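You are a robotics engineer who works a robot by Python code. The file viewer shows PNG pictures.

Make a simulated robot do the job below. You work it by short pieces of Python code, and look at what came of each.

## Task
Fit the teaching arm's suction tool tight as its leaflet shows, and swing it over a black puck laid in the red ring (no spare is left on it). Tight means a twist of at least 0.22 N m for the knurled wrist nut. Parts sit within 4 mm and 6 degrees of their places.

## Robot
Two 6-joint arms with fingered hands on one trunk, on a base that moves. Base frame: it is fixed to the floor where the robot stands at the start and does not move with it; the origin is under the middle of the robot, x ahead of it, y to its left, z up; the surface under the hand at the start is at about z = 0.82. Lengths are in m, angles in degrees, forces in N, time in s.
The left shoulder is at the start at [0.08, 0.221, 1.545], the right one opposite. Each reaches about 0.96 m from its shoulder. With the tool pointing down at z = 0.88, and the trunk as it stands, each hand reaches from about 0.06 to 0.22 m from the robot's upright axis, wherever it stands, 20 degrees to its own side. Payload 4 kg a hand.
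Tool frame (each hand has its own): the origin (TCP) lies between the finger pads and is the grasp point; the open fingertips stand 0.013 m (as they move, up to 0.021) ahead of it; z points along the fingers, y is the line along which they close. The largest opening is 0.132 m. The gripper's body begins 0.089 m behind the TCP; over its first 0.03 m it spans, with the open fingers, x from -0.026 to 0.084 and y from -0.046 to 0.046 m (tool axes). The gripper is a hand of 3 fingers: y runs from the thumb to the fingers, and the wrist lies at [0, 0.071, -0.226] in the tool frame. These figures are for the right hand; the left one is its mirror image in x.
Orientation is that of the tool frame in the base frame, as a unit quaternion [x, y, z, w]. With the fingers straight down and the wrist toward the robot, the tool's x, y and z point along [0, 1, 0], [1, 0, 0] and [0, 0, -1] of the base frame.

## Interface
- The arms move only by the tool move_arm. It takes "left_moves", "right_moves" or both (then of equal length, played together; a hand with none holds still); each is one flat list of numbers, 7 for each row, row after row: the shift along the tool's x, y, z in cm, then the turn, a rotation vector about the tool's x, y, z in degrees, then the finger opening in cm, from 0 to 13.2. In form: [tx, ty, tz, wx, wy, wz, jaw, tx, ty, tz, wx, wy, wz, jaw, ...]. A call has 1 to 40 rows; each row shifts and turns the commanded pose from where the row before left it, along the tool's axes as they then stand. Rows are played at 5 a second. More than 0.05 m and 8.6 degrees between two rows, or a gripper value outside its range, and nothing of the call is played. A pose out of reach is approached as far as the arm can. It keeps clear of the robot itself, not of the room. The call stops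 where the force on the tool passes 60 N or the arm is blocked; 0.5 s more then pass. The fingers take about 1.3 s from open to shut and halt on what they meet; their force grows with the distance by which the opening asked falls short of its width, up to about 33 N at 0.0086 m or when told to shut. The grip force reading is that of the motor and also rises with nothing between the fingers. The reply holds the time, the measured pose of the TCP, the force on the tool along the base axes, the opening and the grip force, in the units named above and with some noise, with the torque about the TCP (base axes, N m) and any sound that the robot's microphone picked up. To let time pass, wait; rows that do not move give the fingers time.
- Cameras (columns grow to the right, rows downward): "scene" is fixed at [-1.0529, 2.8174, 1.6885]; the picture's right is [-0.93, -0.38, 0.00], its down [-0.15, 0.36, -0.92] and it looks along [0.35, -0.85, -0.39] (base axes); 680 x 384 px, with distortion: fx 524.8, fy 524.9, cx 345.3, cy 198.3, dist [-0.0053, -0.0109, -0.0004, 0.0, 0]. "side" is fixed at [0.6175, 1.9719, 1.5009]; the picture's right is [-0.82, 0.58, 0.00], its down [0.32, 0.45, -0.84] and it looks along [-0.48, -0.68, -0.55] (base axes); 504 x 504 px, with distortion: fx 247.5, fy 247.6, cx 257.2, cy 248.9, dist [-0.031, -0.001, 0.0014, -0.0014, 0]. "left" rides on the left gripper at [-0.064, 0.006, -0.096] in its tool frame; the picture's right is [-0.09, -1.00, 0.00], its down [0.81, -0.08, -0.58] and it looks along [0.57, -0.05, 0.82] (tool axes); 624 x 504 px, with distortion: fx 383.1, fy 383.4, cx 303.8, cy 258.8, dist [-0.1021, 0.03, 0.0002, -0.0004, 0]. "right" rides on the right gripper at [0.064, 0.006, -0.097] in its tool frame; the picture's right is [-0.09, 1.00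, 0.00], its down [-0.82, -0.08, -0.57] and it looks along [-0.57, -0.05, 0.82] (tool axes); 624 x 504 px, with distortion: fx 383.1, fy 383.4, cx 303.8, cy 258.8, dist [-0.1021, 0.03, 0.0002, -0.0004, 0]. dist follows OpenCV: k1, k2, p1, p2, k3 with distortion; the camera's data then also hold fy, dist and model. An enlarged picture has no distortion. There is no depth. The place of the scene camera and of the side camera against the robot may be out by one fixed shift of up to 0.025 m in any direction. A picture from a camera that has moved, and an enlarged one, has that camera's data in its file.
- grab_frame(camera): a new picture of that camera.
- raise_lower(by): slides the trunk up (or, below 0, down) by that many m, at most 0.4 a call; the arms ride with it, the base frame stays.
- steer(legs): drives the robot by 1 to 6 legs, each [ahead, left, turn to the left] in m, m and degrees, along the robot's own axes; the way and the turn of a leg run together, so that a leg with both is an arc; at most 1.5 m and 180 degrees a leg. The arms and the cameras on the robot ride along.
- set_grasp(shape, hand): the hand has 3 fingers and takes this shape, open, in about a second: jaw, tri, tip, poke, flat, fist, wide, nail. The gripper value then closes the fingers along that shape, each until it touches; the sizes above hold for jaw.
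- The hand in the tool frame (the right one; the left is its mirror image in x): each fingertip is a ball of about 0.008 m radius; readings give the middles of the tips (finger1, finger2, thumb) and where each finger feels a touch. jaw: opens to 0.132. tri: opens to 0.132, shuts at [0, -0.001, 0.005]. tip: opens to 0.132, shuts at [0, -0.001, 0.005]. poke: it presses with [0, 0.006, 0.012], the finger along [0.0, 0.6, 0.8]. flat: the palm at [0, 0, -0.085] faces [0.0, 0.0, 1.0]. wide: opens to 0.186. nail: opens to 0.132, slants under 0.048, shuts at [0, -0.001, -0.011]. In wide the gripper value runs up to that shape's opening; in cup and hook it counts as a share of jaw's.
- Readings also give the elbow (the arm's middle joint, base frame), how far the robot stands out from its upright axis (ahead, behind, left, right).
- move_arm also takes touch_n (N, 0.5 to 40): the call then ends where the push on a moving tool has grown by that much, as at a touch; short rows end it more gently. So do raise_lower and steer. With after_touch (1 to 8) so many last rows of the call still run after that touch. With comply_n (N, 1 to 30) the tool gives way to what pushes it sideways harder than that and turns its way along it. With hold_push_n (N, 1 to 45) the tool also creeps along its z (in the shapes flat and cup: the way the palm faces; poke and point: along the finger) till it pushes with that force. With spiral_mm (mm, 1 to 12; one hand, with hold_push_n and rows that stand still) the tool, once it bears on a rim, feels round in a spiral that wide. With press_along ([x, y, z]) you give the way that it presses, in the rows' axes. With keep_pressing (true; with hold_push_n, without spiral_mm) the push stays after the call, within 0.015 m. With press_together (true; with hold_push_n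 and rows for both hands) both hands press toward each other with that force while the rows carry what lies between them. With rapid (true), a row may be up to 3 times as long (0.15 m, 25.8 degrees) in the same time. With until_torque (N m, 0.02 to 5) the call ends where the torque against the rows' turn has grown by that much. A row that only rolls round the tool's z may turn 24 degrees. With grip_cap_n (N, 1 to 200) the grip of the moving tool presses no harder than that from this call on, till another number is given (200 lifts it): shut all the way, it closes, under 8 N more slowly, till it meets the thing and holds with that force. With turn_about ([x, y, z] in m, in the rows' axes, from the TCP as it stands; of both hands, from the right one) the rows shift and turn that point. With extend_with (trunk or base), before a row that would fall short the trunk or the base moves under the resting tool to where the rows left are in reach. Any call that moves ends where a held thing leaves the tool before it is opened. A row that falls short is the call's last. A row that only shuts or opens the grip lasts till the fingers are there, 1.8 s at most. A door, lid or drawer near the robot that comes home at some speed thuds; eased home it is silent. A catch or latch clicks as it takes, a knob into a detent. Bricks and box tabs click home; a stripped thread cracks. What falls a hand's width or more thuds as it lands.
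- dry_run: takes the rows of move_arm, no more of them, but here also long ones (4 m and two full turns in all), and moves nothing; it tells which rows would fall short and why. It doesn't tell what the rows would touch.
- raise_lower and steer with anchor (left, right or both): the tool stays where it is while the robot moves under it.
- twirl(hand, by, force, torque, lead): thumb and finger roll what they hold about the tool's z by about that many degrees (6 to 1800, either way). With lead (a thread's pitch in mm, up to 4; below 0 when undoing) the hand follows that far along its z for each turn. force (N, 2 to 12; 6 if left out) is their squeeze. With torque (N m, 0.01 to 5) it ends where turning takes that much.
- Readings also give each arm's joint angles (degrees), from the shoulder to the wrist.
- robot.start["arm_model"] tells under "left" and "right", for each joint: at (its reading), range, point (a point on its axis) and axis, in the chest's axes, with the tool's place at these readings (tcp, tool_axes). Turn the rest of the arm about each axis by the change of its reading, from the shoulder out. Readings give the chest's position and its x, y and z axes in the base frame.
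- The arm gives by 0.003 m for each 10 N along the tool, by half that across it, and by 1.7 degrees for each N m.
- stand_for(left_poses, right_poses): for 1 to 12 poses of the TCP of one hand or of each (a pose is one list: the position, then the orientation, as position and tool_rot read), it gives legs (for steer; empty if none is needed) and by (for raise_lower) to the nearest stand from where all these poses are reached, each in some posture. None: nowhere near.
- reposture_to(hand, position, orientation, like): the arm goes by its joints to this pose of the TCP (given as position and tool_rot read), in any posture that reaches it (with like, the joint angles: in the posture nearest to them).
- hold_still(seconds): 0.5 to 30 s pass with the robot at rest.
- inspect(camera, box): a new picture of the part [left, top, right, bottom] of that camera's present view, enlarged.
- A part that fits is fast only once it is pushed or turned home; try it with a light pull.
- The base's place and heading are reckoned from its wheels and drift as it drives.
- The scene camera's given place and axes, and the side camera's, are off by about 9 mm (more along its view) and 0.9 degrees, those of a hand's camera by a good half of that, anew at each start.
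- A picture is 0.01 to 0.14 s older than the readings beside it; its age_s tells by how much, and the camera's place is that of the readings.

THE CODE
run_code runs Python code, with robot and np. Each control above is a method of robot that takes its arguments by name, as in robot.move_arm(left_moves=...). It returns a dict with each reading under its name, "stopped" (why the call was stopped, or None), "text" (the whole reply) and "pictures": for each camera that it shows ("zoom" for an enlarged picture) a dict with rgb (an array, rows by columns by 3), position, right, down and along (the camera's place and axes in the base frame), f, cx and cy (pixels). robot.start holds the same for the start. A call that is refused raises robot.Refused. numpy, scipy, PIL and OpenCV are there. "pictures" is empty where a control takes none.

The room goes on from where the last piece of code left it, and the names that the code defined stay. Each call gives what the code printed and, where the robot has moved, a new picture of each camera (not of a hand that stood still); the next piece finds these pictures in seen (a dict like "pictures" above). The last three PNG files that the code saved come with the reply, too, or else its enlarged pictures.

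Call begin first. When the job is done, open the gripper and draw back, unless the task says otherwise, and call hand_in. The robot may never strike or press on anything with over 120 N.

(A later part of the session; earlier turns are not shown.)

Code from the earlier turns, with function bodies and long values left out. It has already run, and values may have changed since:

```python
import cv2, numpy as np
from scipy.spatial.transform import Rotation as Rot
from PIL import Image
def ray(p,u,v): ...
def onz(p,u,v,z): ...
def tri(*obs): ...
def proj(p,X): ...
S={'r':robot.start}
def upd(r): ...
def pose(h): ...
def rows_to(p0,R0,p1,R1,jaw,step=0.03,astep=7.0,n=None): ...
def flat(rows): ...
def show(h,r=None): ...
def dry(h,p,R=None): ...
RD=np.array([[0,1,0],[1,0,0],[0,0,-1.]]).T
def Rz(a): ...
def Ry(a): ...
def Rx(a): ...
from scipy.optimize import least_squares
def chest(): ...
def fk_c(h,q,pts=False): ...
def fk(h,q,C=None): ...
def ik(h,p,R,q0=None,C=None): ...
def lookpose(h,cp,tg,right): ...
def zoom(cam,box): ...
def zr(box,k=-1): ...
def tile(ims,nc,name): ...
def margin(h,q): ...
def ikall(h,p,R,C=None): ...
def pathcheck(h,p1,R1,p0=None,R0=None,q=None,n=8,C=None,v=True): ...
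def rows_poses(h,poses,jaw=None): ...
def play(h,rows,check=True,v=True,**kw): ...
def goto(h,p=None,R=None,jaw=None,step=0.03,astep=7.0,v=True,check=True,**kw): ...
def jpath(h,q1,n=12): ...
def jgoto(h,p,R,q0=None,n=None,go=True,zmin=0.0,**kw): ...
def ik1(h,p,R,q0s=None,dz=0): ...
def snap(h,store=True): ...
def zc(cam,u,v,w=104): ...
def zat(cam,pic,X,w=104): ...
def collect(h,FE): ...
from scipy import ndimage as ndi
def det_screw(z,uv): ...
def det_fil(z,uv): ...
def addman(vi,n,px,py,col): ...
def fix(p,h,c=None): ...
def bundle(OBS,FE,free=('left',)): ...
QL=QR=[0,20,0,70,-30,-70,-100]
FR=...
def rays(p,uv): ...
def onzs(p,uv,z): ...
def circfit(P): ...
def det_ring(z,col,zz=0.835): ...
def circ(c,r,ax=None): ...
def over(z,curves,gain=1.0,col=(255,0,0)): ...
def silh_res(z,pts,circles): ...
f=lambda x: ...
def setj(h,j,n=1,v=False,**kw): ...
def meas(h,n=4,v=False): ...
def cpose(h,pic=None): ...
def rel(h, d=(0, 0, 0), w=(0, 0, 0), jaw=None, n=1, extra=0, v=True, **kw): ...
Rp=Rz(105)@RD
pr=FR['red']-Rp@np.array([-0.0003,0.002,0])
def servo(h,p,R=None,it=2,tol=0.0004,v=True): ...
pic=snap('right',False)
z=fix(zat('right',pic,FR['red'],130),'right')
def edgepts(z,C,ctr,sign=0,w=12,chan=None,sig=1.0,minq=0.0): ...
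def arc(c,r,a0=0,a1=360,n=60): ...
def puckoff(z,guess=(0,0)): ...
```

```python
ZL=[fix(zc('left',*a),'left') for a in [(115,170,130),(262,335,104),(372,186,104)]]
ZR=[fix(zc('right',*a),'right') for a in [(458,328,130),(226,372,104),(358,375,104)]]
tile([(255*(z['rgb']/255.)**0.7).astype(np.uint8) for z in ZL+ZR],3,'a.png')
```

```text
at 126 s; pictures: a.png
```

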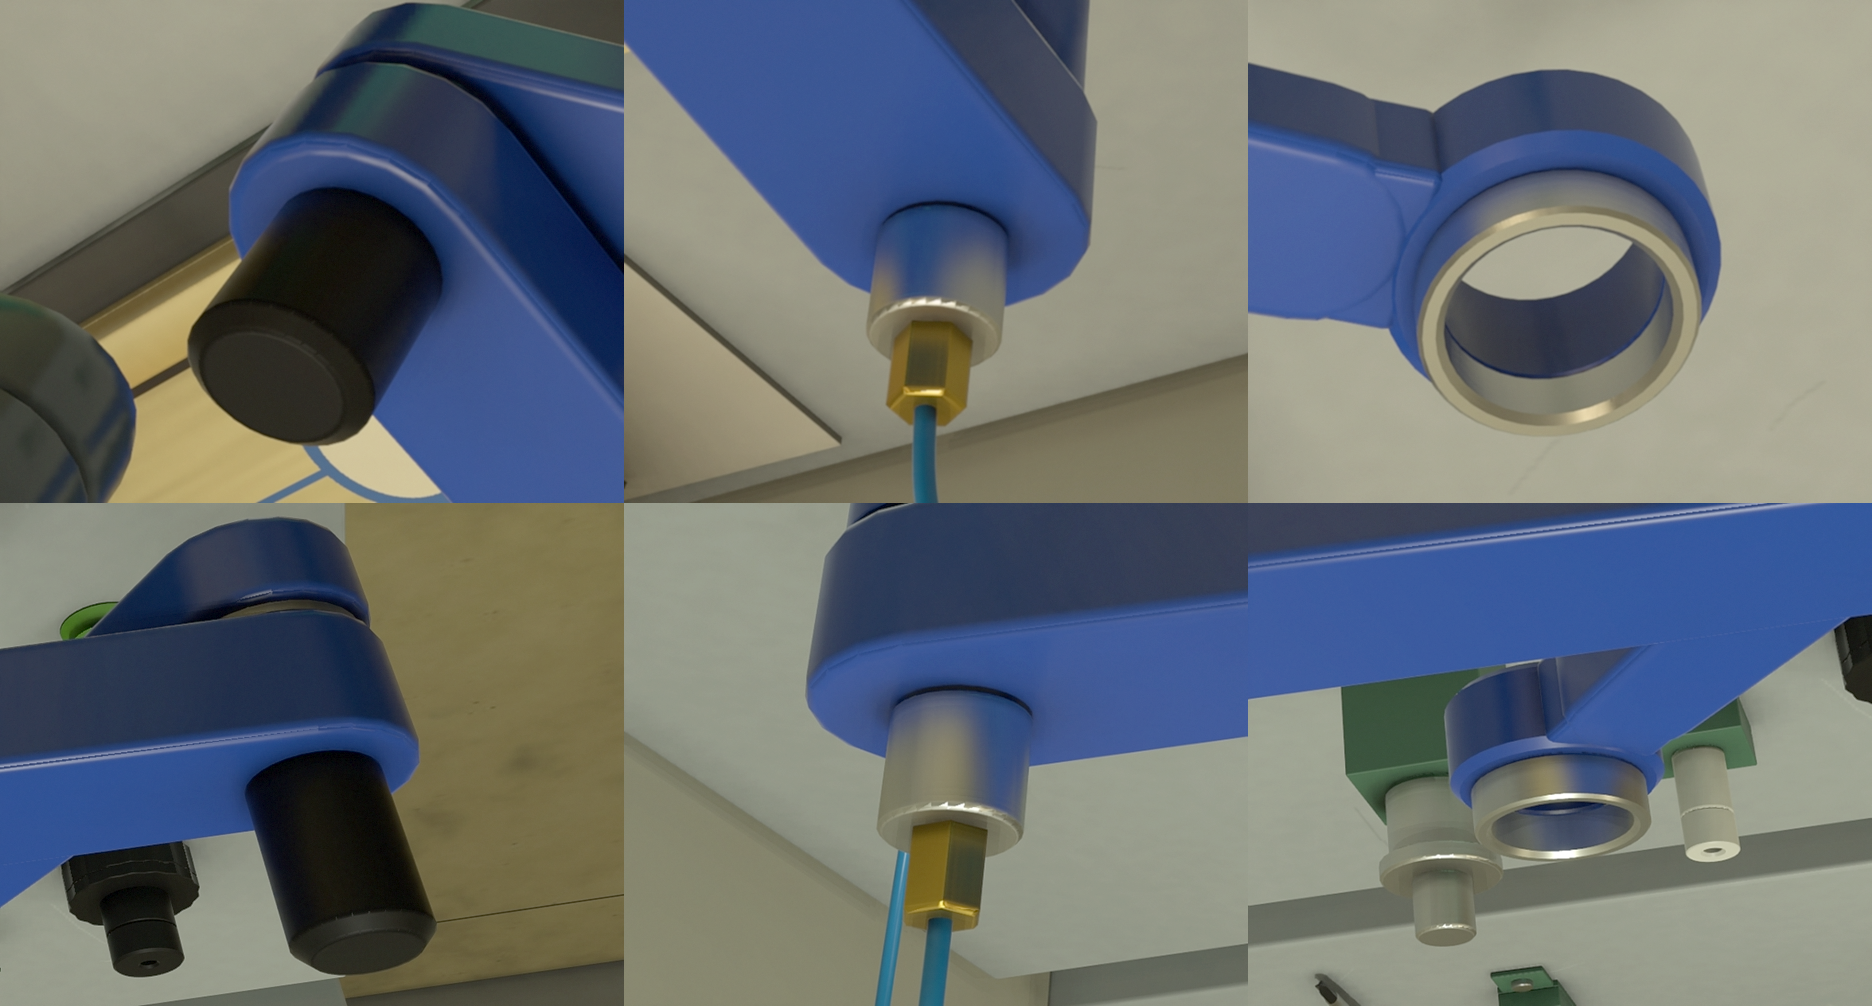

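```python
def fitcirc(obs,x0,fixed=None):
    # obs: list of (pic, Nx2 px). x=(x,y,z,r)
    def f(x):
        if fixed: 
            x=x.copy()
            for k,v in fixed.items(): x[k]=v
        return np.concatenate([(np.linalg.norm(onzs(z,np.array(uv,float),x[2])[:,:2]-x[:2],axis=1)-x[3])*1000 for z,uv in obs])
    s=least_squares(f,np.array(x0,float),x_scale=0.001,loss='soft_l1',f_scale=0.3); x=s.x
    if fixed:
        for k,v in fixed.items(): x[k]=v
    return x,round(float(np.sqrt(np.mean(s.fun**2))),2)
def T(pts,col,row): return np.array(pts,float)-[624*col,503*row]
print('knob top',tri((ZL[0],274,382),(ZR[0],366,953-503)))
print('brass top',tri((ZL[1],925-624,407),(ZR[1],940-624,920-503)))
print('ring',tri((ZL[2],1560-1248,324),(ZR[2],1561-1248,829-503)))
kn=fitcirc([(ZL[0],[(188,355),(240,298),(330,335),(376,400),(320,444),(230,410)]),(ZR[0],T([(288,945),(360,912),(436,930),(400,965),(340,974)],0,1))],[0.56,0.61,1.0,0.012]);print('knob',kn)
kb=fitcirc([(ZL[0],[(300,196),(340,188),(400,213),(438,260)]),(ZR[0],T([(250,783),(290,758),(335,751),(375,764)],0,1))],[0.56,0.61,0.98,0.012]);print('knob base',kb)
sb=fitcirc([(ZL[1],T([(867,330),(930,297),(1003,335),(975,362),(885,356)],1,0)),(ZR[1],T([(877,828),(945,802),(1023,834),(990,853),(900,848)],1,1))],[0.77,0.56,0.99,0.009]);print('sh boss',sb)
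rg=fitcirc([(ZL[2],T([(1418,340),(1565,206),(1702,310),(1555,436),(1460,405),(1650,232)],2,0)),(ZR[2],T([(1474,832),(1560,793),(1650,818),(1562,861)],2,1))],[0.7,0.73,0.95,0.018]);print('ring out',rg)
ri=fitcirc([(ZL[2],T([(1446,335),(1565,226),(1674,312),(1558,416)],2,0))],rg[0],{2:rg[0][2]-0.001});print('ring in',ri)
rb=fitcirc([(ZL[2],T([(1490,284),(1540,299),(1600,284),(1630,245)],2,0))],ri[0],{0:ri[0][0],1:ri[0][1],3:ri[0][3]});print('ring bottom',rb)
SH=sb[0][:2];EL=kn[0][:2];WR=rg[0][:2]
L1=np.linalg.norm(EL-SH);L2=np.linalg.norm(WR-EL);print(L1,L2)
def ang(v): return np.degrees(np.arctan2(v[1],v[0]))%360
print(ang(EL-SH),ang(WR-EL))
def ik2(t):
    d=np.array(t[:2])-SH;D=np.linalg.norm(d);al=np.degrees(np.arccos((L1**2+D**2-L2**2)/(2*L1*D)));a=ang(d)+al
    e=SH+L1*np.array([np.cos(np.radians(a)),np.sin(np.radians(a))]);return a,e,ang(np.array(t[:2])-e)
print(ik2(FR['red']))
```

```text
knob top (array([0.5472, 0.6196, 1.0095]), [0.0011, 0.0011])
brass top (array([0.761 , 0.5762, 1.0088]), [0.0014, 0.0014])
ring (array([0.6829, 0.748 , 0.9541]), [0.0003, 0.0003])
knob (array([0.5481, 0.6201, 1.0077, 0.0128]), 1.41)
knob base (array([0.5471, 0.6188, 0.9744, 0.0113]), 0.96)
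sh boss (array([0.7615, 0.5767, 0.9949, 0.0118]), 1.54)
ring out (array([0.6829, 0.7478, 0.9541, 0.0191]), 0.71)
ring in (array([0.6833, 0.7477, 0.9531, 0.0155]), 0.17)
ring bottom (array([0.6833, 0.7477, 0.9653, 0.0155]), 3.58)
0.21777929686669523 0.18567214007599914
168.51013794829996 43.4525163671629
(np.float64(275.0859840119462), array([0.7808, 0.3598]), np.float64(191.80583438101138))
at 126 s; pictures: none, as the robot has not moved
```

```python
def kp(a,z=1.0): return np.r_[SH+L1*np.array([np.cos(np.radians(a)),np.sin(np.radians(a))]),z]
for a in(168.5,195,220,248,275):
    print(a,kp(a),[(y,ik1('left',kp(a),Rz(y)@RD,[QL])) for y in(-200,-180,-160,-140,-120,-100)])
```

```text
168.5 [0.5481 0.6201 1.    ] [(-200, None), (-180, None), (-160, [-4, -20, 124, -20, -69, -149]), (-140, [-8, -17, 122, -32, -80, -127]), (-120, [-10, -14, 119, -39, -93, -110]), (-100, [-10, -10, 116, -42, -106, -96])]
195 [0.5511 0.5203 1.    ] [(-200, None), (-180, [-20, -16, 121, -17, -69, -153]), (-160, [-24, -14, 119, -30, -79, -131]), (-140, [-26, -11, 116, -38, -91, -114]), (-120, [-26, -7, 113, -41, -104, -98]), (-100, None)]
220 [0.5947 0.4367 1.    ] [(-200, [-25, -5, 111, -8, -67, -168]), (-180, [-29, -4, 110, -23, -73, -145]), (-160, [-32, -1, 107, -33, -83, -125]), (-140, [-33, 2, 103, -39, -95, -108]), (-120, [-33, 6, 99, -42, -107, -93]), (-100, None)]
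248 [0.6799 0.3748 1.    ] [(-200, [-26, 10, 93, -9, -64, -166]), (-180, [-29, 12, 91, -23, -70, -143]), (-160, [-31, 15, 87, -33, -80, -123]), (-140, [-32, 18, 82, -39, -91, -105]), (-120, [-32, 22, 76, -40, -102, -89]), (-100, [-32, 26, 70, -38, -112, -72])]
275 [0.7805 0.3597 1.    ] [(-200, [-22, 26, 71, -6, -57, -170]), (-180, [-24, 27, 68, -22, -62, -145]), (-160, [-26, 30, 63, -33, -70, -123]), (-140, [-27, 35, 56, -39, -80, -103]), (-120, [-28, 41, 45, -40, -90, -85]), (-100, [-27, 49, 30, -36, -96, -65])]
at 126 s; pictures: none, as the robot has not moved
```

```python
jgoto('right',[0.53,0.10,1.06],Rz(150)@Rx(-15)@RD,zmin=1.0)
Rk=Rz(-158)@RD
jgoto('left',kp(168.5,1.10),Rk,zmin=1.06)
setj('left',5.5)
goto('left',kp(168.5,1.035),Rk)
meas('left',1)
z=fix(zoom('left',[190,130,430,324]),'left')
Image.fromarray(over(z,[circ(np.r_[EL,1.0085],0.012),circ(np.r_[EL,0.9745],0.012)],1.5)).save('a.png'); print(cpose('left')[0])
```

```text
q [  18.3  -13.5    0.   127.8    8.2  -72.8 -168.6] path min [0.53   0.1    1.0563] max [0.583  0.3172 1.06  ]
right t 128.5 pos [0.5294, 0.1014, 1.059] rot [-0.495, 0.859, 0.066, 0.112] F [0.3, 0.2, 0.3] T [0.01, -0.03, -0.01] open 0.1321 grip 0.0 J [18.7, -14.2, 0.0, 128.4, 8.4, -72.8, -168.9] stopped None
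q [  -4.   -14.7    0.   137.2  -20.1  -87.5 -153.2] path min [0.5481 0.6201 1.1   ] max [0.5709 0.7232 1.1215]
left t 130.3 pos [0.5469, 0.6179, 1.1001] rot [0.828, -0.56, 0.0, 0.0] F [0.0, 0.5, -0.3] T [-0.01, 0.01, 0.0] open 0.1321 grip 0.0 J [-5.2, -15.4, 0.0, 138.1, -20.7, -87.8, -152.4] stopped None
left t 133.7 pos [0.5489, 0.6187, 1.0357] rot [0.828, -0.56, 0.0, 0.0] F [0.1, -0.7, -1.0] T [0.01, -0.01, -0.01] open 0.0549 grip 0.0 J [-4.8, -19.0, 0.0, 129.4, -21.1, -76.2, -148.3] stopped None
[0.5488 0.6183 1.0359]
at 134 s; pictures: scene, right, left, side, a.png
```

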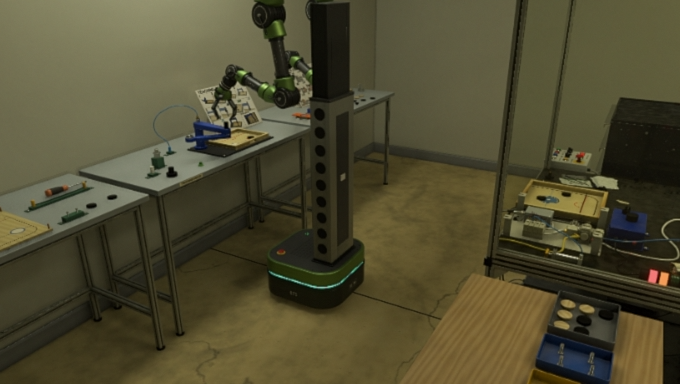

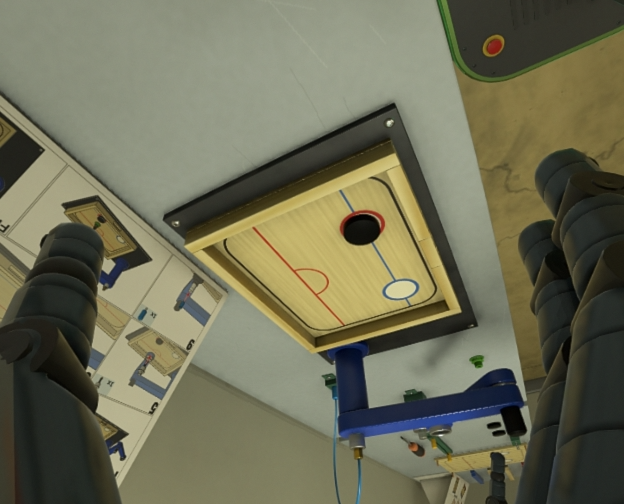

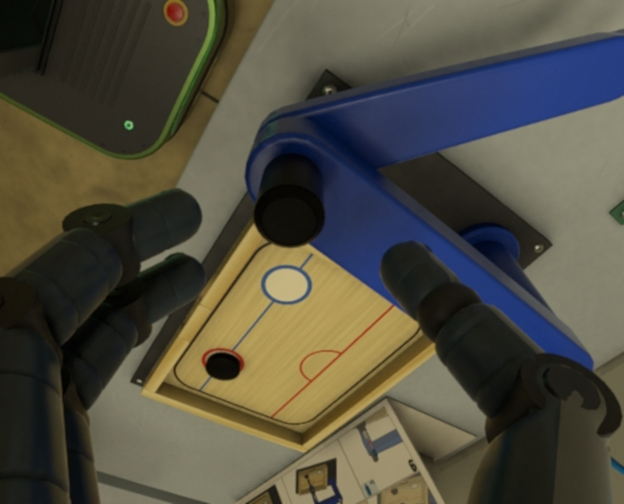

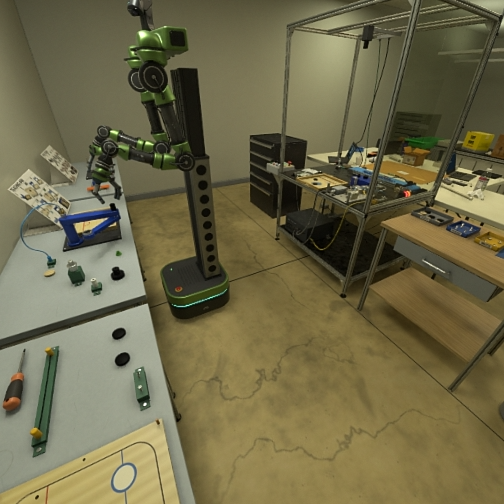

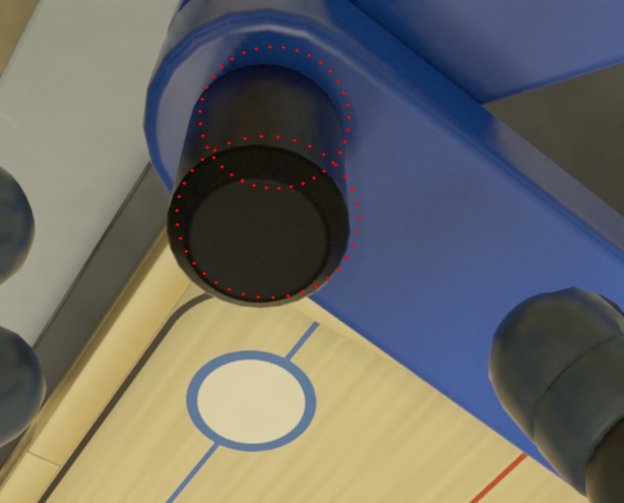

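```python
k2=fitcirc([(z,[(167,225),(258,144),(349,228),(258,306),(195,283),(325,280)])],[*EL,1.0075,0.012],{3:0.012});print(k2)
k3=fitcirc([(z,[(167,225),(258,144),(349,228),(258,306),(195,283),(325,280)])],[*EL,1.0075,0.012],{2:1.0075});print(k3)
EL=k3[0][:2]; L1=np.linalg.norm(EL-SH); a0=ang(EL-SH); print(L1,a0)
goto('left',np.r_[EL,0.999]-Rk@np.array([0,0.002,0]),Rk,step=0.01,touch_n=5)
r=setj('left',0.8,v=True,grip_cap_n=14)
def arcrows(h,c,da,step=2.0,turn=1.0):
    p0,R0=pose(h); n=int(np.ceil(abs(da)/step)); ps=[]
    c=np.r_[c[:2],0]
    for i in range(1,n+1):
        A=Rz(da*i/n); ps.append((c+A@(p0-c),Rz(da*i/n*turn)@R0))
    return rows_poses(h,ps)
meas('left',1); print(S['F'])
r=play('left',arcrows('left',SH,5,1.0),touch_n=20)
meas('left',2); print(S['F'],S['T'])
```

```text
(array([0.5473, 0.619 , 1.0098, 0.012 ]), 0.07)
(array([0.5477, 0.6178, 1.0075, 0.0122]), 0.08)
0.21769021013812445 169.11215090685783
left t 136.2 pos [0.5499, 0.6178, 0.9997] rot [0.828, -0.56, 0.001, 0.001] F [-0.4, -0.4, -0.9] T [0.0, 0.0, -0.02] open 0.0549 grip 0.1 J [-4.9, -20.1, 0.0, 124.0, -21.8, -70.2, -145.7] stopped None
left 0.8 open 0.0201 grip 14.2 [[-0.0123, 0.0172, 0.0051], [0.0122, 0.0157, 0.0031], [0.0003, -0.0172, 0.0031]] F [0.7, -3.0, -0.1] {'left_touch': [[-0.0076, 0.013, 0.0049], [0.007, 0.0116, 0.0044], [0.0001, -0.0105, 0.0021]]} None
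[ 1.6 -1.9  0.6]
left t 140.3 pos [0.5472, 0.6024, 1.0] rot [0.851, -0.525, -0.002, 0.0] F [0.9, 3.8, 0.1] T [0.0, -0.01, -0.01] open 0.0199 grip 13.9 J [-9.7, -19.3, 0.0, 123.4, -27.1, -74.3, -137.0] stopped None
[1.   3.75 0.1 ] [ 0.    0.02 -0.02]
at 141 s; pictures: scene, left, side
```

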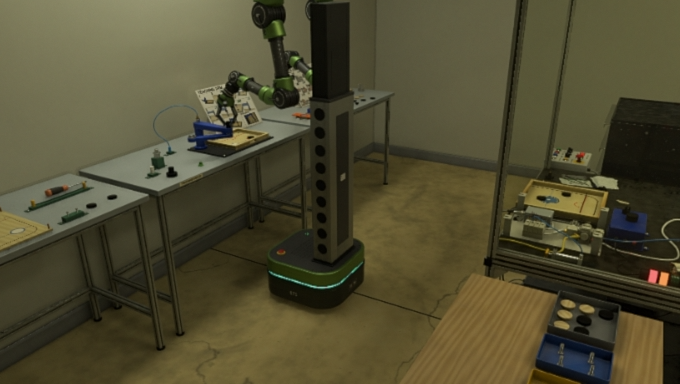

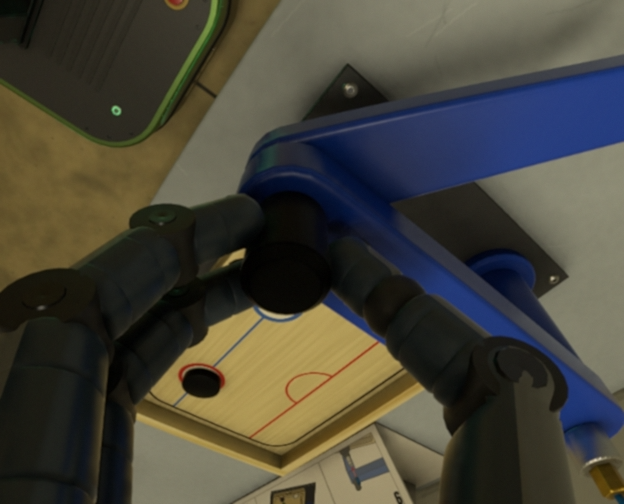

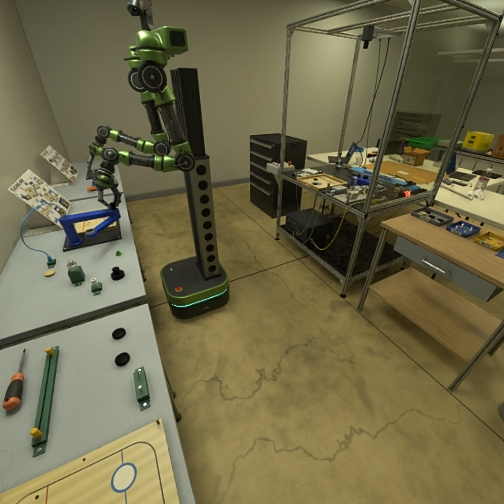

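```python
def knobnow():
    p,R=pose('left'); k=p+R@np.array([0,0.002,0]); return k,ang(k[:2]-SH),np.linalg.norm(k[:2]-SH)
def swing(da):
    r=play('left',arcrows('left',SH,da,1.0),touch_n=15,v=False); meas('left',2); k,a,l=knobnow()
    u=np.r_[(k[:2]-SH)/l,0]; print('a',round(a,2),'l',round(l,4),'Frad',round(S['F']@u,1),'F',S['F'],'T',S['T'],r['stopped'],r['left_joint angles'],r['left_opening'])
    return r
def regrip(yaw):
    setj('left',4.5); meas('left',1); k,a,l=knobnow(); R=Rz(yaw)@RD
    goto('left',k-R@np.array([0,0.002,0]),R,v=False,astep=6); setj('left',0.8,v=True,grip_cap_n=14)
swing(15);swing(15)
regrip(-175)
swing(18);swing(18)
```

```text
a 187.97 l 0.2172 Frad 1.3 F [-1.9   4.15 -0.15] T [-0.015  0.035 -0.035] None [-22.7, -13.3, 0.0, 118.5, -37.5, -90.1, -114.3] 0.0199
a 203.07 l 0.219 Frad 1.4 F [-2.7   2.75 -0.25] T [ 0.005  0.    -0.02 ] None [-29.7, -3.9, 0.0, 109.8, -41.3, -104.4, -98.2] 0.0193
left 0.8 open 0.0173 grip 13.4 [[-0.0118, 0.0201, 0.0053], [0.0115, 0.0156, 0.0053], [0.0002, -0.0165, 0.0049]] F [-1.9, -0.6, 0.7] {'left_touch': [[-0.0092, 0.0136, 0.0066], [0.0069, 0.0102, 0.0051], [-0.0014, -0.0102, 0.0038]]} None
a 221.32 l 0.2198 Frad 1.8 F [-3.8   1.55  0.15] T [-0.01  0.04  0.02] None [-32.6, -0.2, 0.0, 105.8, -34.7, -85.2, -121.8] 0.0177
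a 239.61 l 0.2201 Frad 3.1 F [-4.85 -0.8  -0.5 ] T [-0.01   0.05   0.005] None [-33.5, 13.3, 0.0, 89.2, -39.4, -93.8, -105.5] 0.0177
at 166 s; pictures: scene, left, side
```

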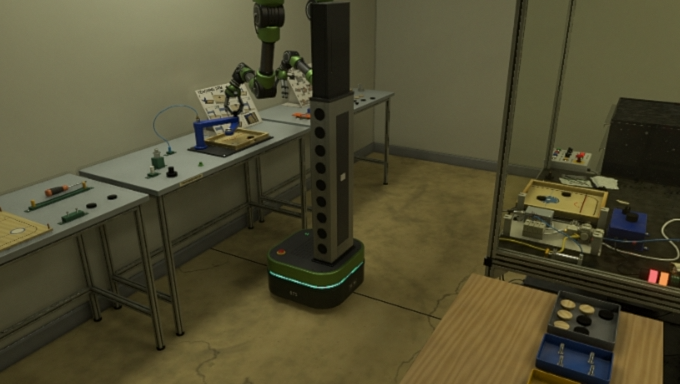

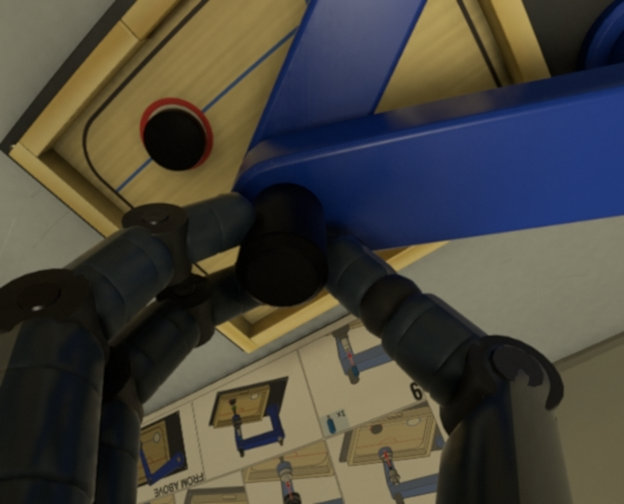

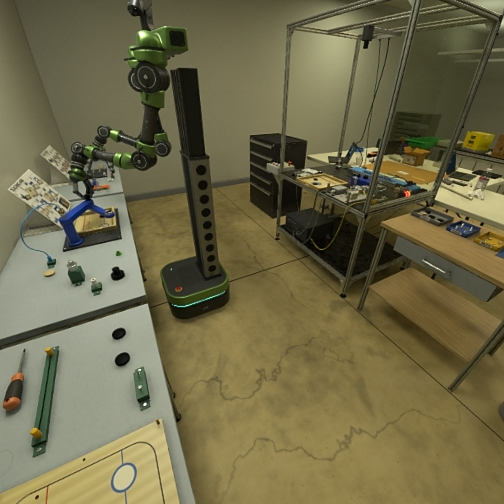

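```python
regrip(-180)
swing(16);swing(16)
pic=snap('left',False)
```

```text
left 0.8 open 0.0242 grip 14.0 [[-0.0118, 0.0214, 0.0053], [0.0118, 0.0174, 0.0038], [0.0003, -0.0147, 0.0002]] F [-3.3, 0.9, 0.7] {'left_touch': [[-0.0105, 0.016, 0.0051], [0.0074, 0.013, 0.0042], [-0.0005, -0.0079, 0.0013]]} None
a 255.31 l 0.2203 Frad 0.4 F [-3.35  0.5  -0.3 ] T [-0.02   0.015  0.015] None [-30.4, 17.9, 0.0, 82.5, -32.0, -75.7, -125.9] 0.0235
a 270.92 l 0.2224 Frad 2.2 F [-3.35 -2.3  -0.2 ] T [-0.025  0.005  0.02 ] None [-28.2, 30.0, 0.0, 64.0, -36.7, -78.1, -110.8] 0.0236
at 181 s; pictures: scene, left, side
```

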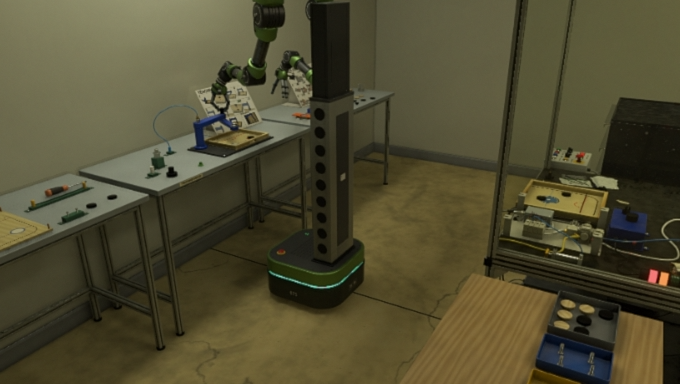

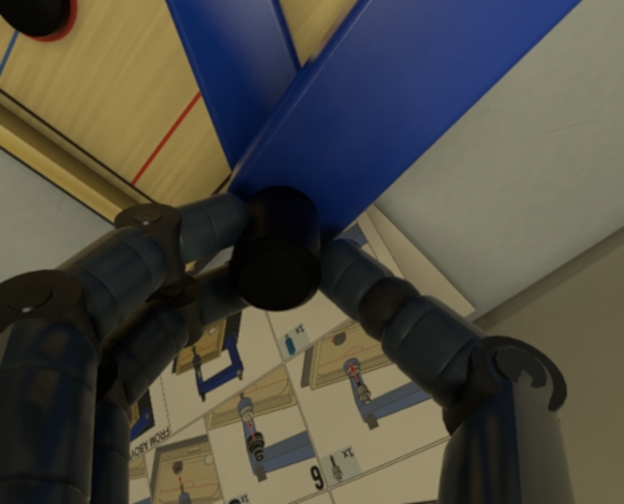

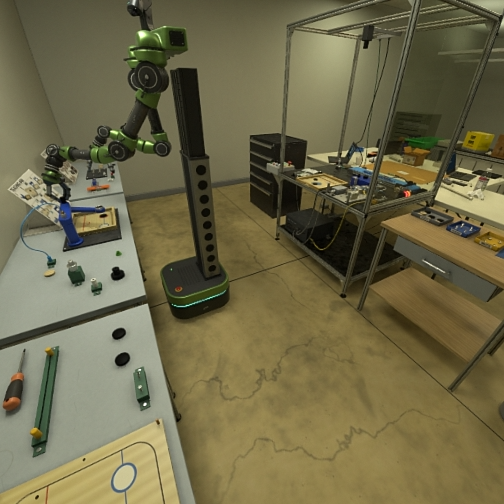

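```python
swing(3.3)
setj('left',5.0); rel('left',[0,0,0.07],n=4)
jgoto('left',[0.60,0.46,1.06],Rz(-150)@RD,zmin=1.045)
setj('left',9)
meas('left',1); W1=fix(snap('left'),'left')
```

```text
a 274.44 l 0.2213 Frad 2.1 F [-3.6  -2.4   0.45] T [-0.025  0.015  0.02 ] None [-27.7, 32.9, 0.0, 59.2, -38.0, -78.1, -107.4] 0.0236
left t 187.2 pos [0.7801, 0.3566, 1.07] rot [0.888, -0.46, 0.002, -0.002] F [0.1, 0.2, -0.4] T [-0.03, 0.01, 0.0] open 0.0496 grip 0.0 J [-27.7, 33.3, 0.0, 70.3, -37.2, -87.2, -114.5] stopped None
q [ -29.2    1.1    0.   114.7  -35.8  -95.4 -124.6] path min [0.6    0.3686 1.0514] max [0.7575 0.46   1.0623]
left t 189.3 pos [0.5993, 0.4602, 1.0589] rot [0.867, -0.498, 0.002, 0.002] F [-0.2, 0.6, 0.0] T [0.03, -0.01, -0.01] open 0.0496 grip 0.0 J [-29.5, 0.6, 0.0, 115.3, -36.0, -95.6, -124.0] stopped None
at 191 s; pictures: scene, left, side
```

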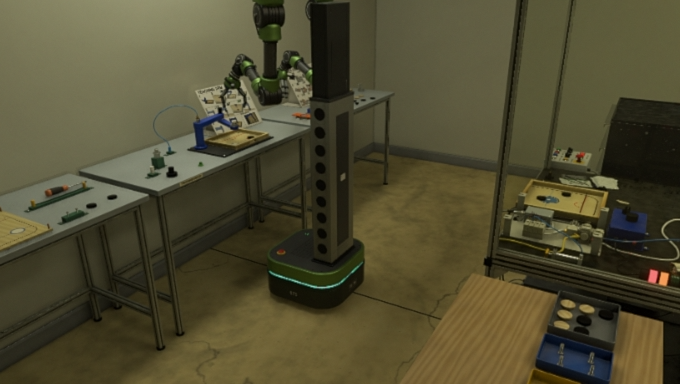

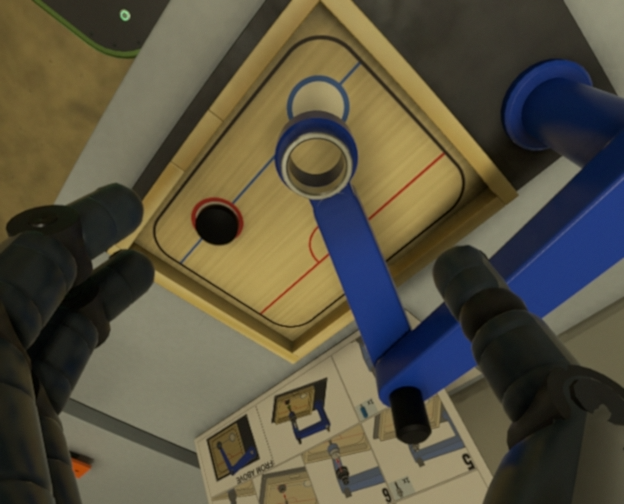

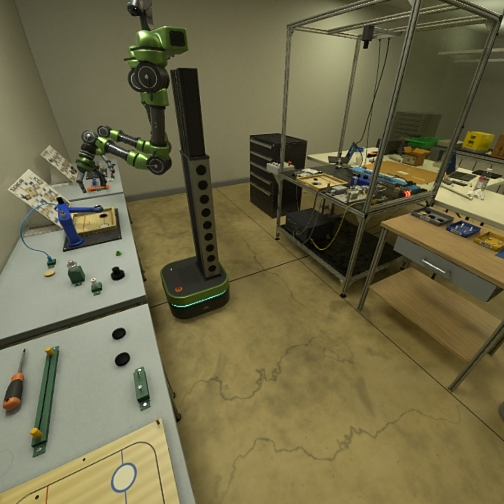

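```python
def zX(h,pic,X,w=104): 
    u,v=proj(pic,X)[0]; return fix(zc(h,u,v,w),h)
g=onz(W1,317,166,0.954); print(g)
Za=[zX('left',W1,g,130),zX('left',W1,FR['red']),fix(zc('left',410,420),'left')]
jgoto('left',[0.56,0.38,1.05],Rz(-135)@Rx(10)@RD,zmin=1.03)
meas('left',1); W2=fix(snap('left'),'left')
Zb=[zX('left',W2,g,130),zX('left',W2,FR['red']),zX('left',W2,[0.78,0.357,1.0])]
tile([(255*(z['rgb']/255.)**0.7).astype(np.uint8) for z in Za+Zb],3,'a.png')
puckoff(Za[1]);puckoff(Zb[1])
```

```text
[0.6136 0.4563 0.954 ]
q [ -42.8    1.     0.   112.3  -41.7 -102.7  -95.8] path min [0.56 0.38 1.05] max [0.5901 0.4382 1.0562]
left t 191.9 pos [0.5604, 0.3789, 1.0518] rot [0.92, -0.383, 0.08, 0.031] F [-0.2, 0.1, 0.2] T [0.0, 0.0, -0.01] open 0.0904 grip 0.0 J [-43.2, 0.8, 0.0, 112.8, -42.1, -103.1, -95.9] stopped None
ring [0.5999 0.3226 0.0246] 0.03 puck [0.6012 0.3224 0.0197] 0.05 off mm [ 1.3706 -0.2267]
ring [0.6015 0.3198 0.0248] 0.03 puck [0.6002 0.322  0.0204] 0.44 off mm [-1.2571  2.1091]
at 192 s; pictures: scene, left, side, a.png
```

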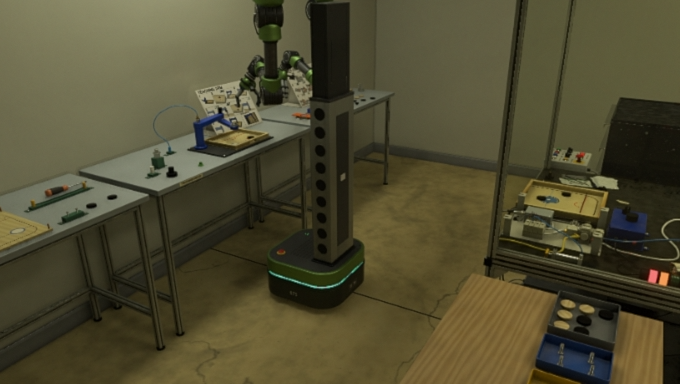

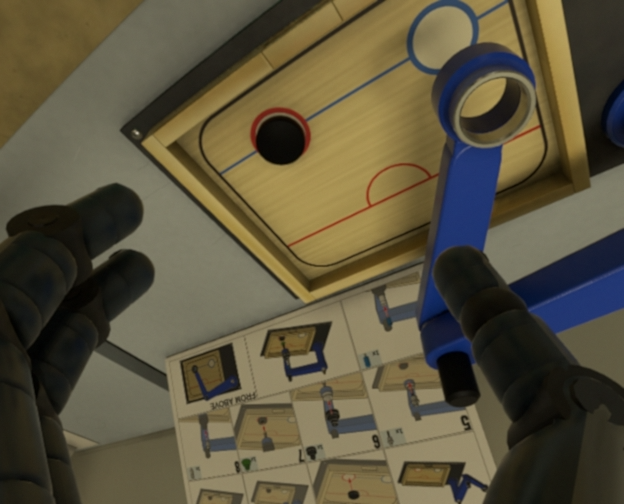

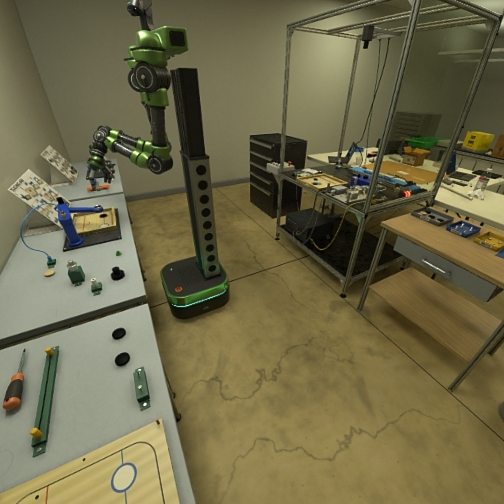

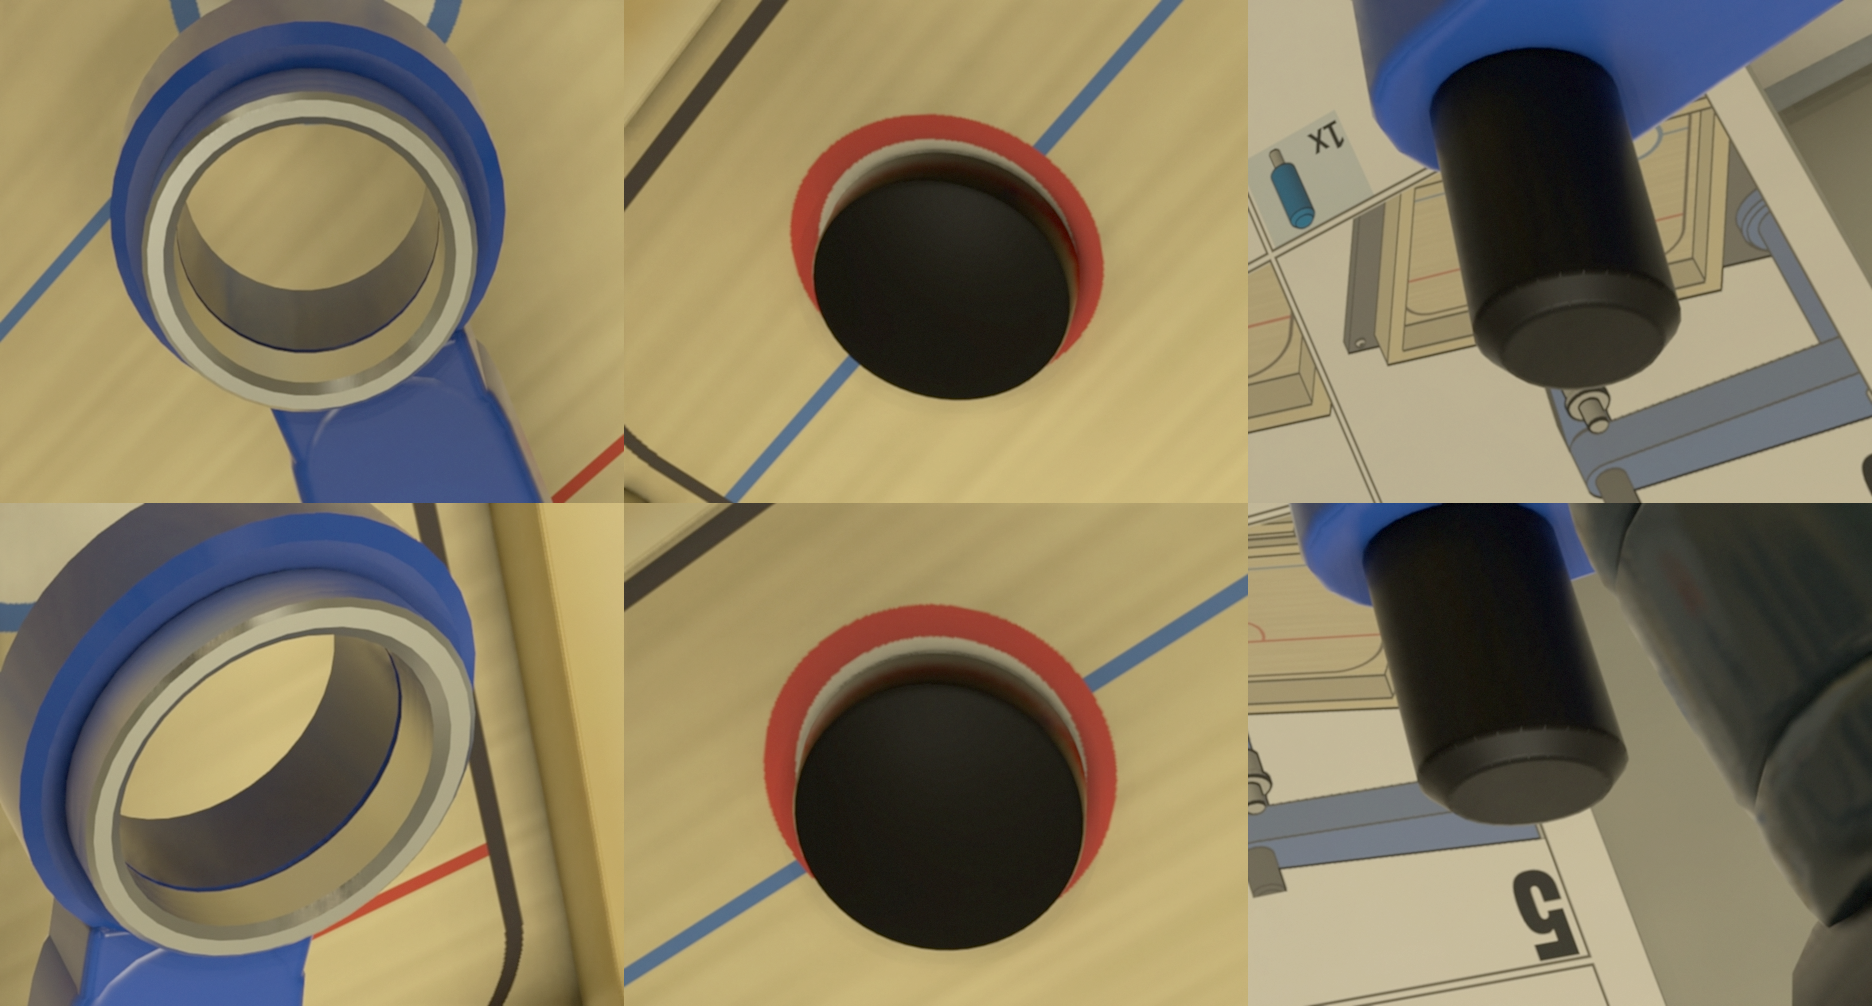

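```python
o=[(Za[0],[(147,256),(310,99),(470,256),(310,407),(195,363),(425,145)]),(Zb[0],T([(96,840),(240,954-2),(466,720),(340,607),(180,672),(400,880)],0,1))]
for oo in ([o[0]],[o[1]]): print(fitcirc(oo,[0.61,0.456,0.954,0.018],{2:0.954}))
print(fitcirc(o,[0.61,0.456,0.954,0.018]))
print('inner bore',fitcirc([(Za[0],[(176,250),(310,124),(443,250),(310,382)])],[0.61,0.456,0.954,0.015],{2:0.9525}))
print('blue outer',fitcirc([(Za[0],[(111,215),(310,21),(505,215),(170,80),(450,80)])],[0.61,0.456,0.944,0.023],{2:0.943}))
print('knob',onz(Za[2],1584-1248,346,1.0098),onz(Zb[2],1526-1248,789-503,1.0098),tri((Za[2],1584-1248,346),(Zb[2],1526-1248,789-503)))
for zz in(0.93,0.928,0.926,0.924,0.922): print(zz,fitcirc([(Za[0],[(185,205),(230,268),(310,290),(390,265),(428,205)])],[0.61,0.456,zz,0.015],{2:zz}))
```

```text
(array([0.614 , 0.4554, 0.954 , 0.018 ]), 0.04)
(array([0.6152, 0.4531, 0.954 , 0.0183]), 0.37)
(array([0.616 , 0.4539, 0.952 , 0.0185]), 0.93)
inner bore (array([0.6143, 0.4552, 0.9525, 0.0151]), 0.07)
blue outer (array([0.614 , 0.4555, 0.943 , 0.023 ]), 0.08)
knob [0.7653 0.3617 1.0098] [0.767  0.3559 1.0098] (array([0.7748, 0.3541, 1.0049]), [0.0015, 0.0015])
0.93 (array([0.613 , 0.4572, 0.93  , 0.0157]), 0.21)
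0.928 (array([0.6134, 0.4567, 0.928 , 0.0158]), 0.22)
0.926 (array([0.6138, 0.4561, 0.926 , 0.016 ]), 0.22)
0.924 (array([0.6143, 0.4556, 0.924 , 0.0161]), 0.22)
0.922 (array([0.6147, 0.4551, 0.922 , 0.0163]), 0.22)
at 192 s; pictures: none, as the robot has not moved
```

```python
WR=np.array([0.615,0.4545]); EL=np.array([0.777,0.356])
Rk=Rz(-150)@RD
goto('left',np.r_[WR,1.0]-Rk@np.array([0,0.0012,0]),Rk,jaw=7.0)
goto('left',np.r_[WR,0.975]-Rk@np.array([0,0.0012,0]),Rk)
meas('left',1); z=fix(zoom('left',[190,110,430,304]),'left'); print(cpose('left')[0])
Image.fromarray(over(z,[circ(np.r_[WR,0.954],0.018),circ(np.r_[WR,0.943],0.023)],1.3)).save('a.png')
```

```text
left t 193.7 pos [0.6161, 0.4585, 0.9982] rot [0.866, -0.5, -0.002, 0.003] F [0.7, 0.8, 0.5] T [0.01, 0.03, 0.01] open 0.0692 grip 0.0 J [-28.3, 0.6, 0.0, 105.0, -35.3, -86.6, -119.2] stopped None
left t 194.4 pos [0.6157, 0.4541, 0.976] rot [0.866, -0.499, 0.0, 0.001] F [0.3, 0.6, -0.3] T [-0.01, 0.04, 0.01] open 0.0692 grip 0.0 J [-28.8, 0.5, 0.0, 101.1, -35.8, -83.6, -116.6] stopped None
[0.6163 0.4529 0.975 ]
at 195 s; pictures: scene, left, side, a.png
```

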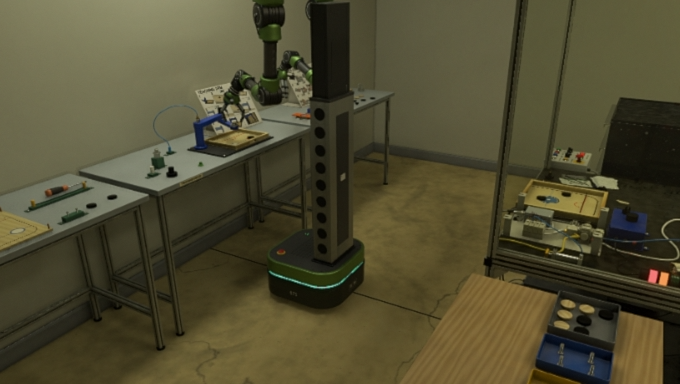

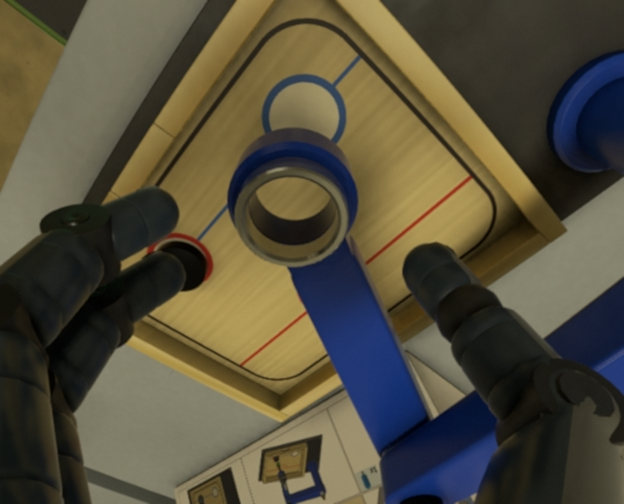

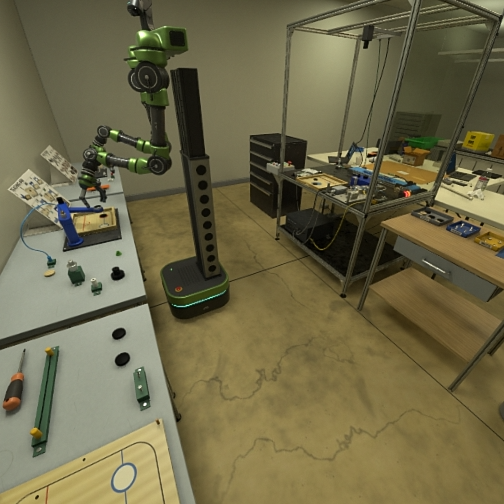

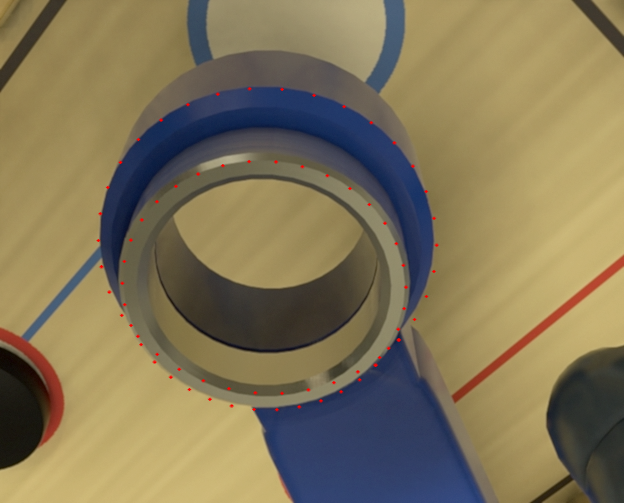

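```python
goto('left',np.r_[WR,0.940]-Rk@np.array([0,0.0012,0]),Rk,step=0.008,touch_n=5)
setj('left',3.0,v=True,grip_cap_n=14)
TG=np.array([0.6003,0.3215])
print(np.linalg.norm(WR-EL),np.linalg.norm(TG-EL),ang(WR-EL),ang(TG-EL))
for da in(6,17,17):
    r=play('left',arcrows('left',EL,da,1.0,0.9),touch_n=15,v=False); meas('left',2); p,R=pose('left'); k=p+R@np.array([0,0.0012,0])
    print(k,ang(k[:2]-EL),np.linalg.norm(k[:2]-EL),S['F'],S['T'],r['stopped'],r['left_joint angles'])
```

```text
left t 196.8 pos [0.6177, 0.455, 0.9401] rot [0.866, -0.5, 0.002, -0.002] F [0.2, 0.4, 0.4] T [0.01, -0.03, 0.02] open 0.0692 grip 0.1 J [-28.9, 0.1, 0.0, 95.5, -36.8, -78.5, -112.8] stopped None
left 3.0 open 0.0413 grip 13.6 [[-0.0124, 0.0293, 0.0046], [0.0121, 0.0285, 0.0051], [-0.0001, -0.0273, 0.003]] F [-0.3, -1.2, 0.4] {'left_touch': [[-0.0102, 0.024, 0.0055], [0.0077, 0.0228, 0.0051], [-0.0011, -0.022, 0.0032]]} None
0.18959496301326156 0.18003649630005586 148.69936578789262 191.04779674970098
[0.6062 0.4381 0.9387] 154.34284040996275 0.18951632959937328 [ 1.5   2.8  -0.25] [-0.02   0.005  0.02 ] None [-31.9, 1.5, 0.0, 93.9, -38.4, -83.4, -106.2]
[0.5895 0.3843 0.9394] 171.40968844724247 0.18958210282791305 [ 2.1   2.75 -0.1 ] [ 0.015 -0.005  0.06 ] None [-39.3, 8.1, 0.0, 85.9, -40.5, -97.2, -87.9]
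[0.5895 0.3296 0.9396] 188.02750678698783 0.18938983886013175 [ 0.75  3.9  -0.3 ] [ 0.085 -0.01   0.09 ] None [-43.4, 17.9, 0.0, 72.6, -37.7, -106.8, -70.1]
at 211 s; pictures: scene, left, side
```

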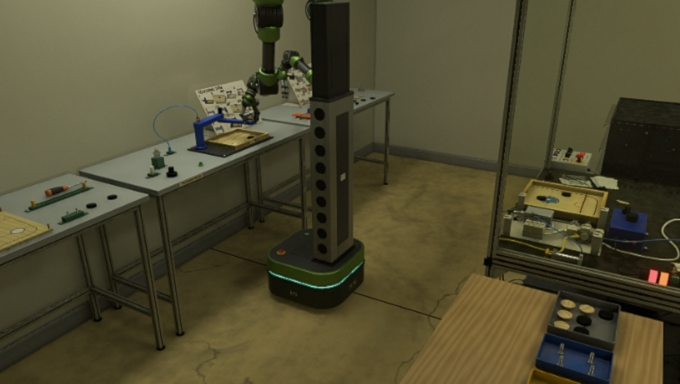

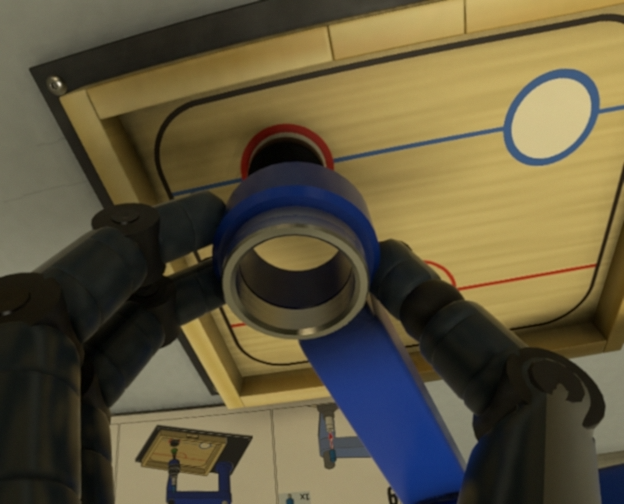

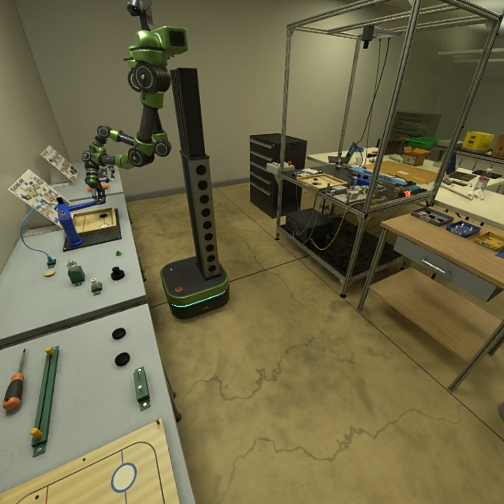

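```python
rel('left',np.r_[TG-k[:2],0]*1.05,[0,0,2],n=8,extra=2,touch_n=20); meas('left',2); print(S['F'])
def fitedge(z,c,r,sign=0,ws=(14,6,4),chan=None,a0=0,a1=360,minq=1.0,fixr=False):
    c=np.array(c,float)
    for w in ws:
        e,q=edgepts(z,arc(c,r,a0,a1,120),c,sign,w,chan,minq=minq); P=onzs(z,e,c[2])
        if fixr:
            s=least_squares(lambda x:(np.linalg.norm(P[:,:2]-x,axis=1)-r)*1000,c[:2],loss='cauchy',f_scale=0.15,x_scale=0.001); c[:2]=s.x; er=np.median(abs(s.fun))
        else:
            x,er=circfit(P); c[:2]=x[:2]; r=x[2]
    return c,r,round(float(er),3),len(P)
pic=fix(snap('left',False),'left'); p,R=cpose('left'); k=p+R@np.array([0,0.0012,0]); k[2]=0.954
z1=zX('left',pic,k,190); z2=zX('left',pic,FR['red'],130)
a=fitedge(z1,k,0.019,0,(10,5,3)); b=fitedge(z2,FR['red'],0.025,-1,(25,8,4),lambda im:im[...,0]-im[...,1],minq=3)
print(a,b,(a[0]-b[0])*1000)
tile([over(z1,[circ(a[0],a[1])],1.3),over(z2,[circ(b[0],b[1])],1.3,(0,0,255))],2,'a.png')
```

```text
left t 212.7 pos [0.6008, 0.3209, 0.9394] rot [0.982, -0.19, 0.0, -0.004] F [-0.8, 4.3, 0.9] T [0.08, 0.01, 0.05] open 0.0404 grip 14.6 J [-42.9, 20.7, 0.0, 68.5, -37.0, -106.6, -67.9] stopped None
[-1.05  2.85  0.55]
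(array([0.5993, 0.3204, 0.954 ]), np.float64(0.018754938233290976), 0.099, 46) (array([0.601 , 0.3217, 0.8354]), np.float64(0.02452277015085678), 0.026, 82) [ -1.6869  -1.3176 118.5689]
at 214 s; pictures: scene, left, side, a.png
```

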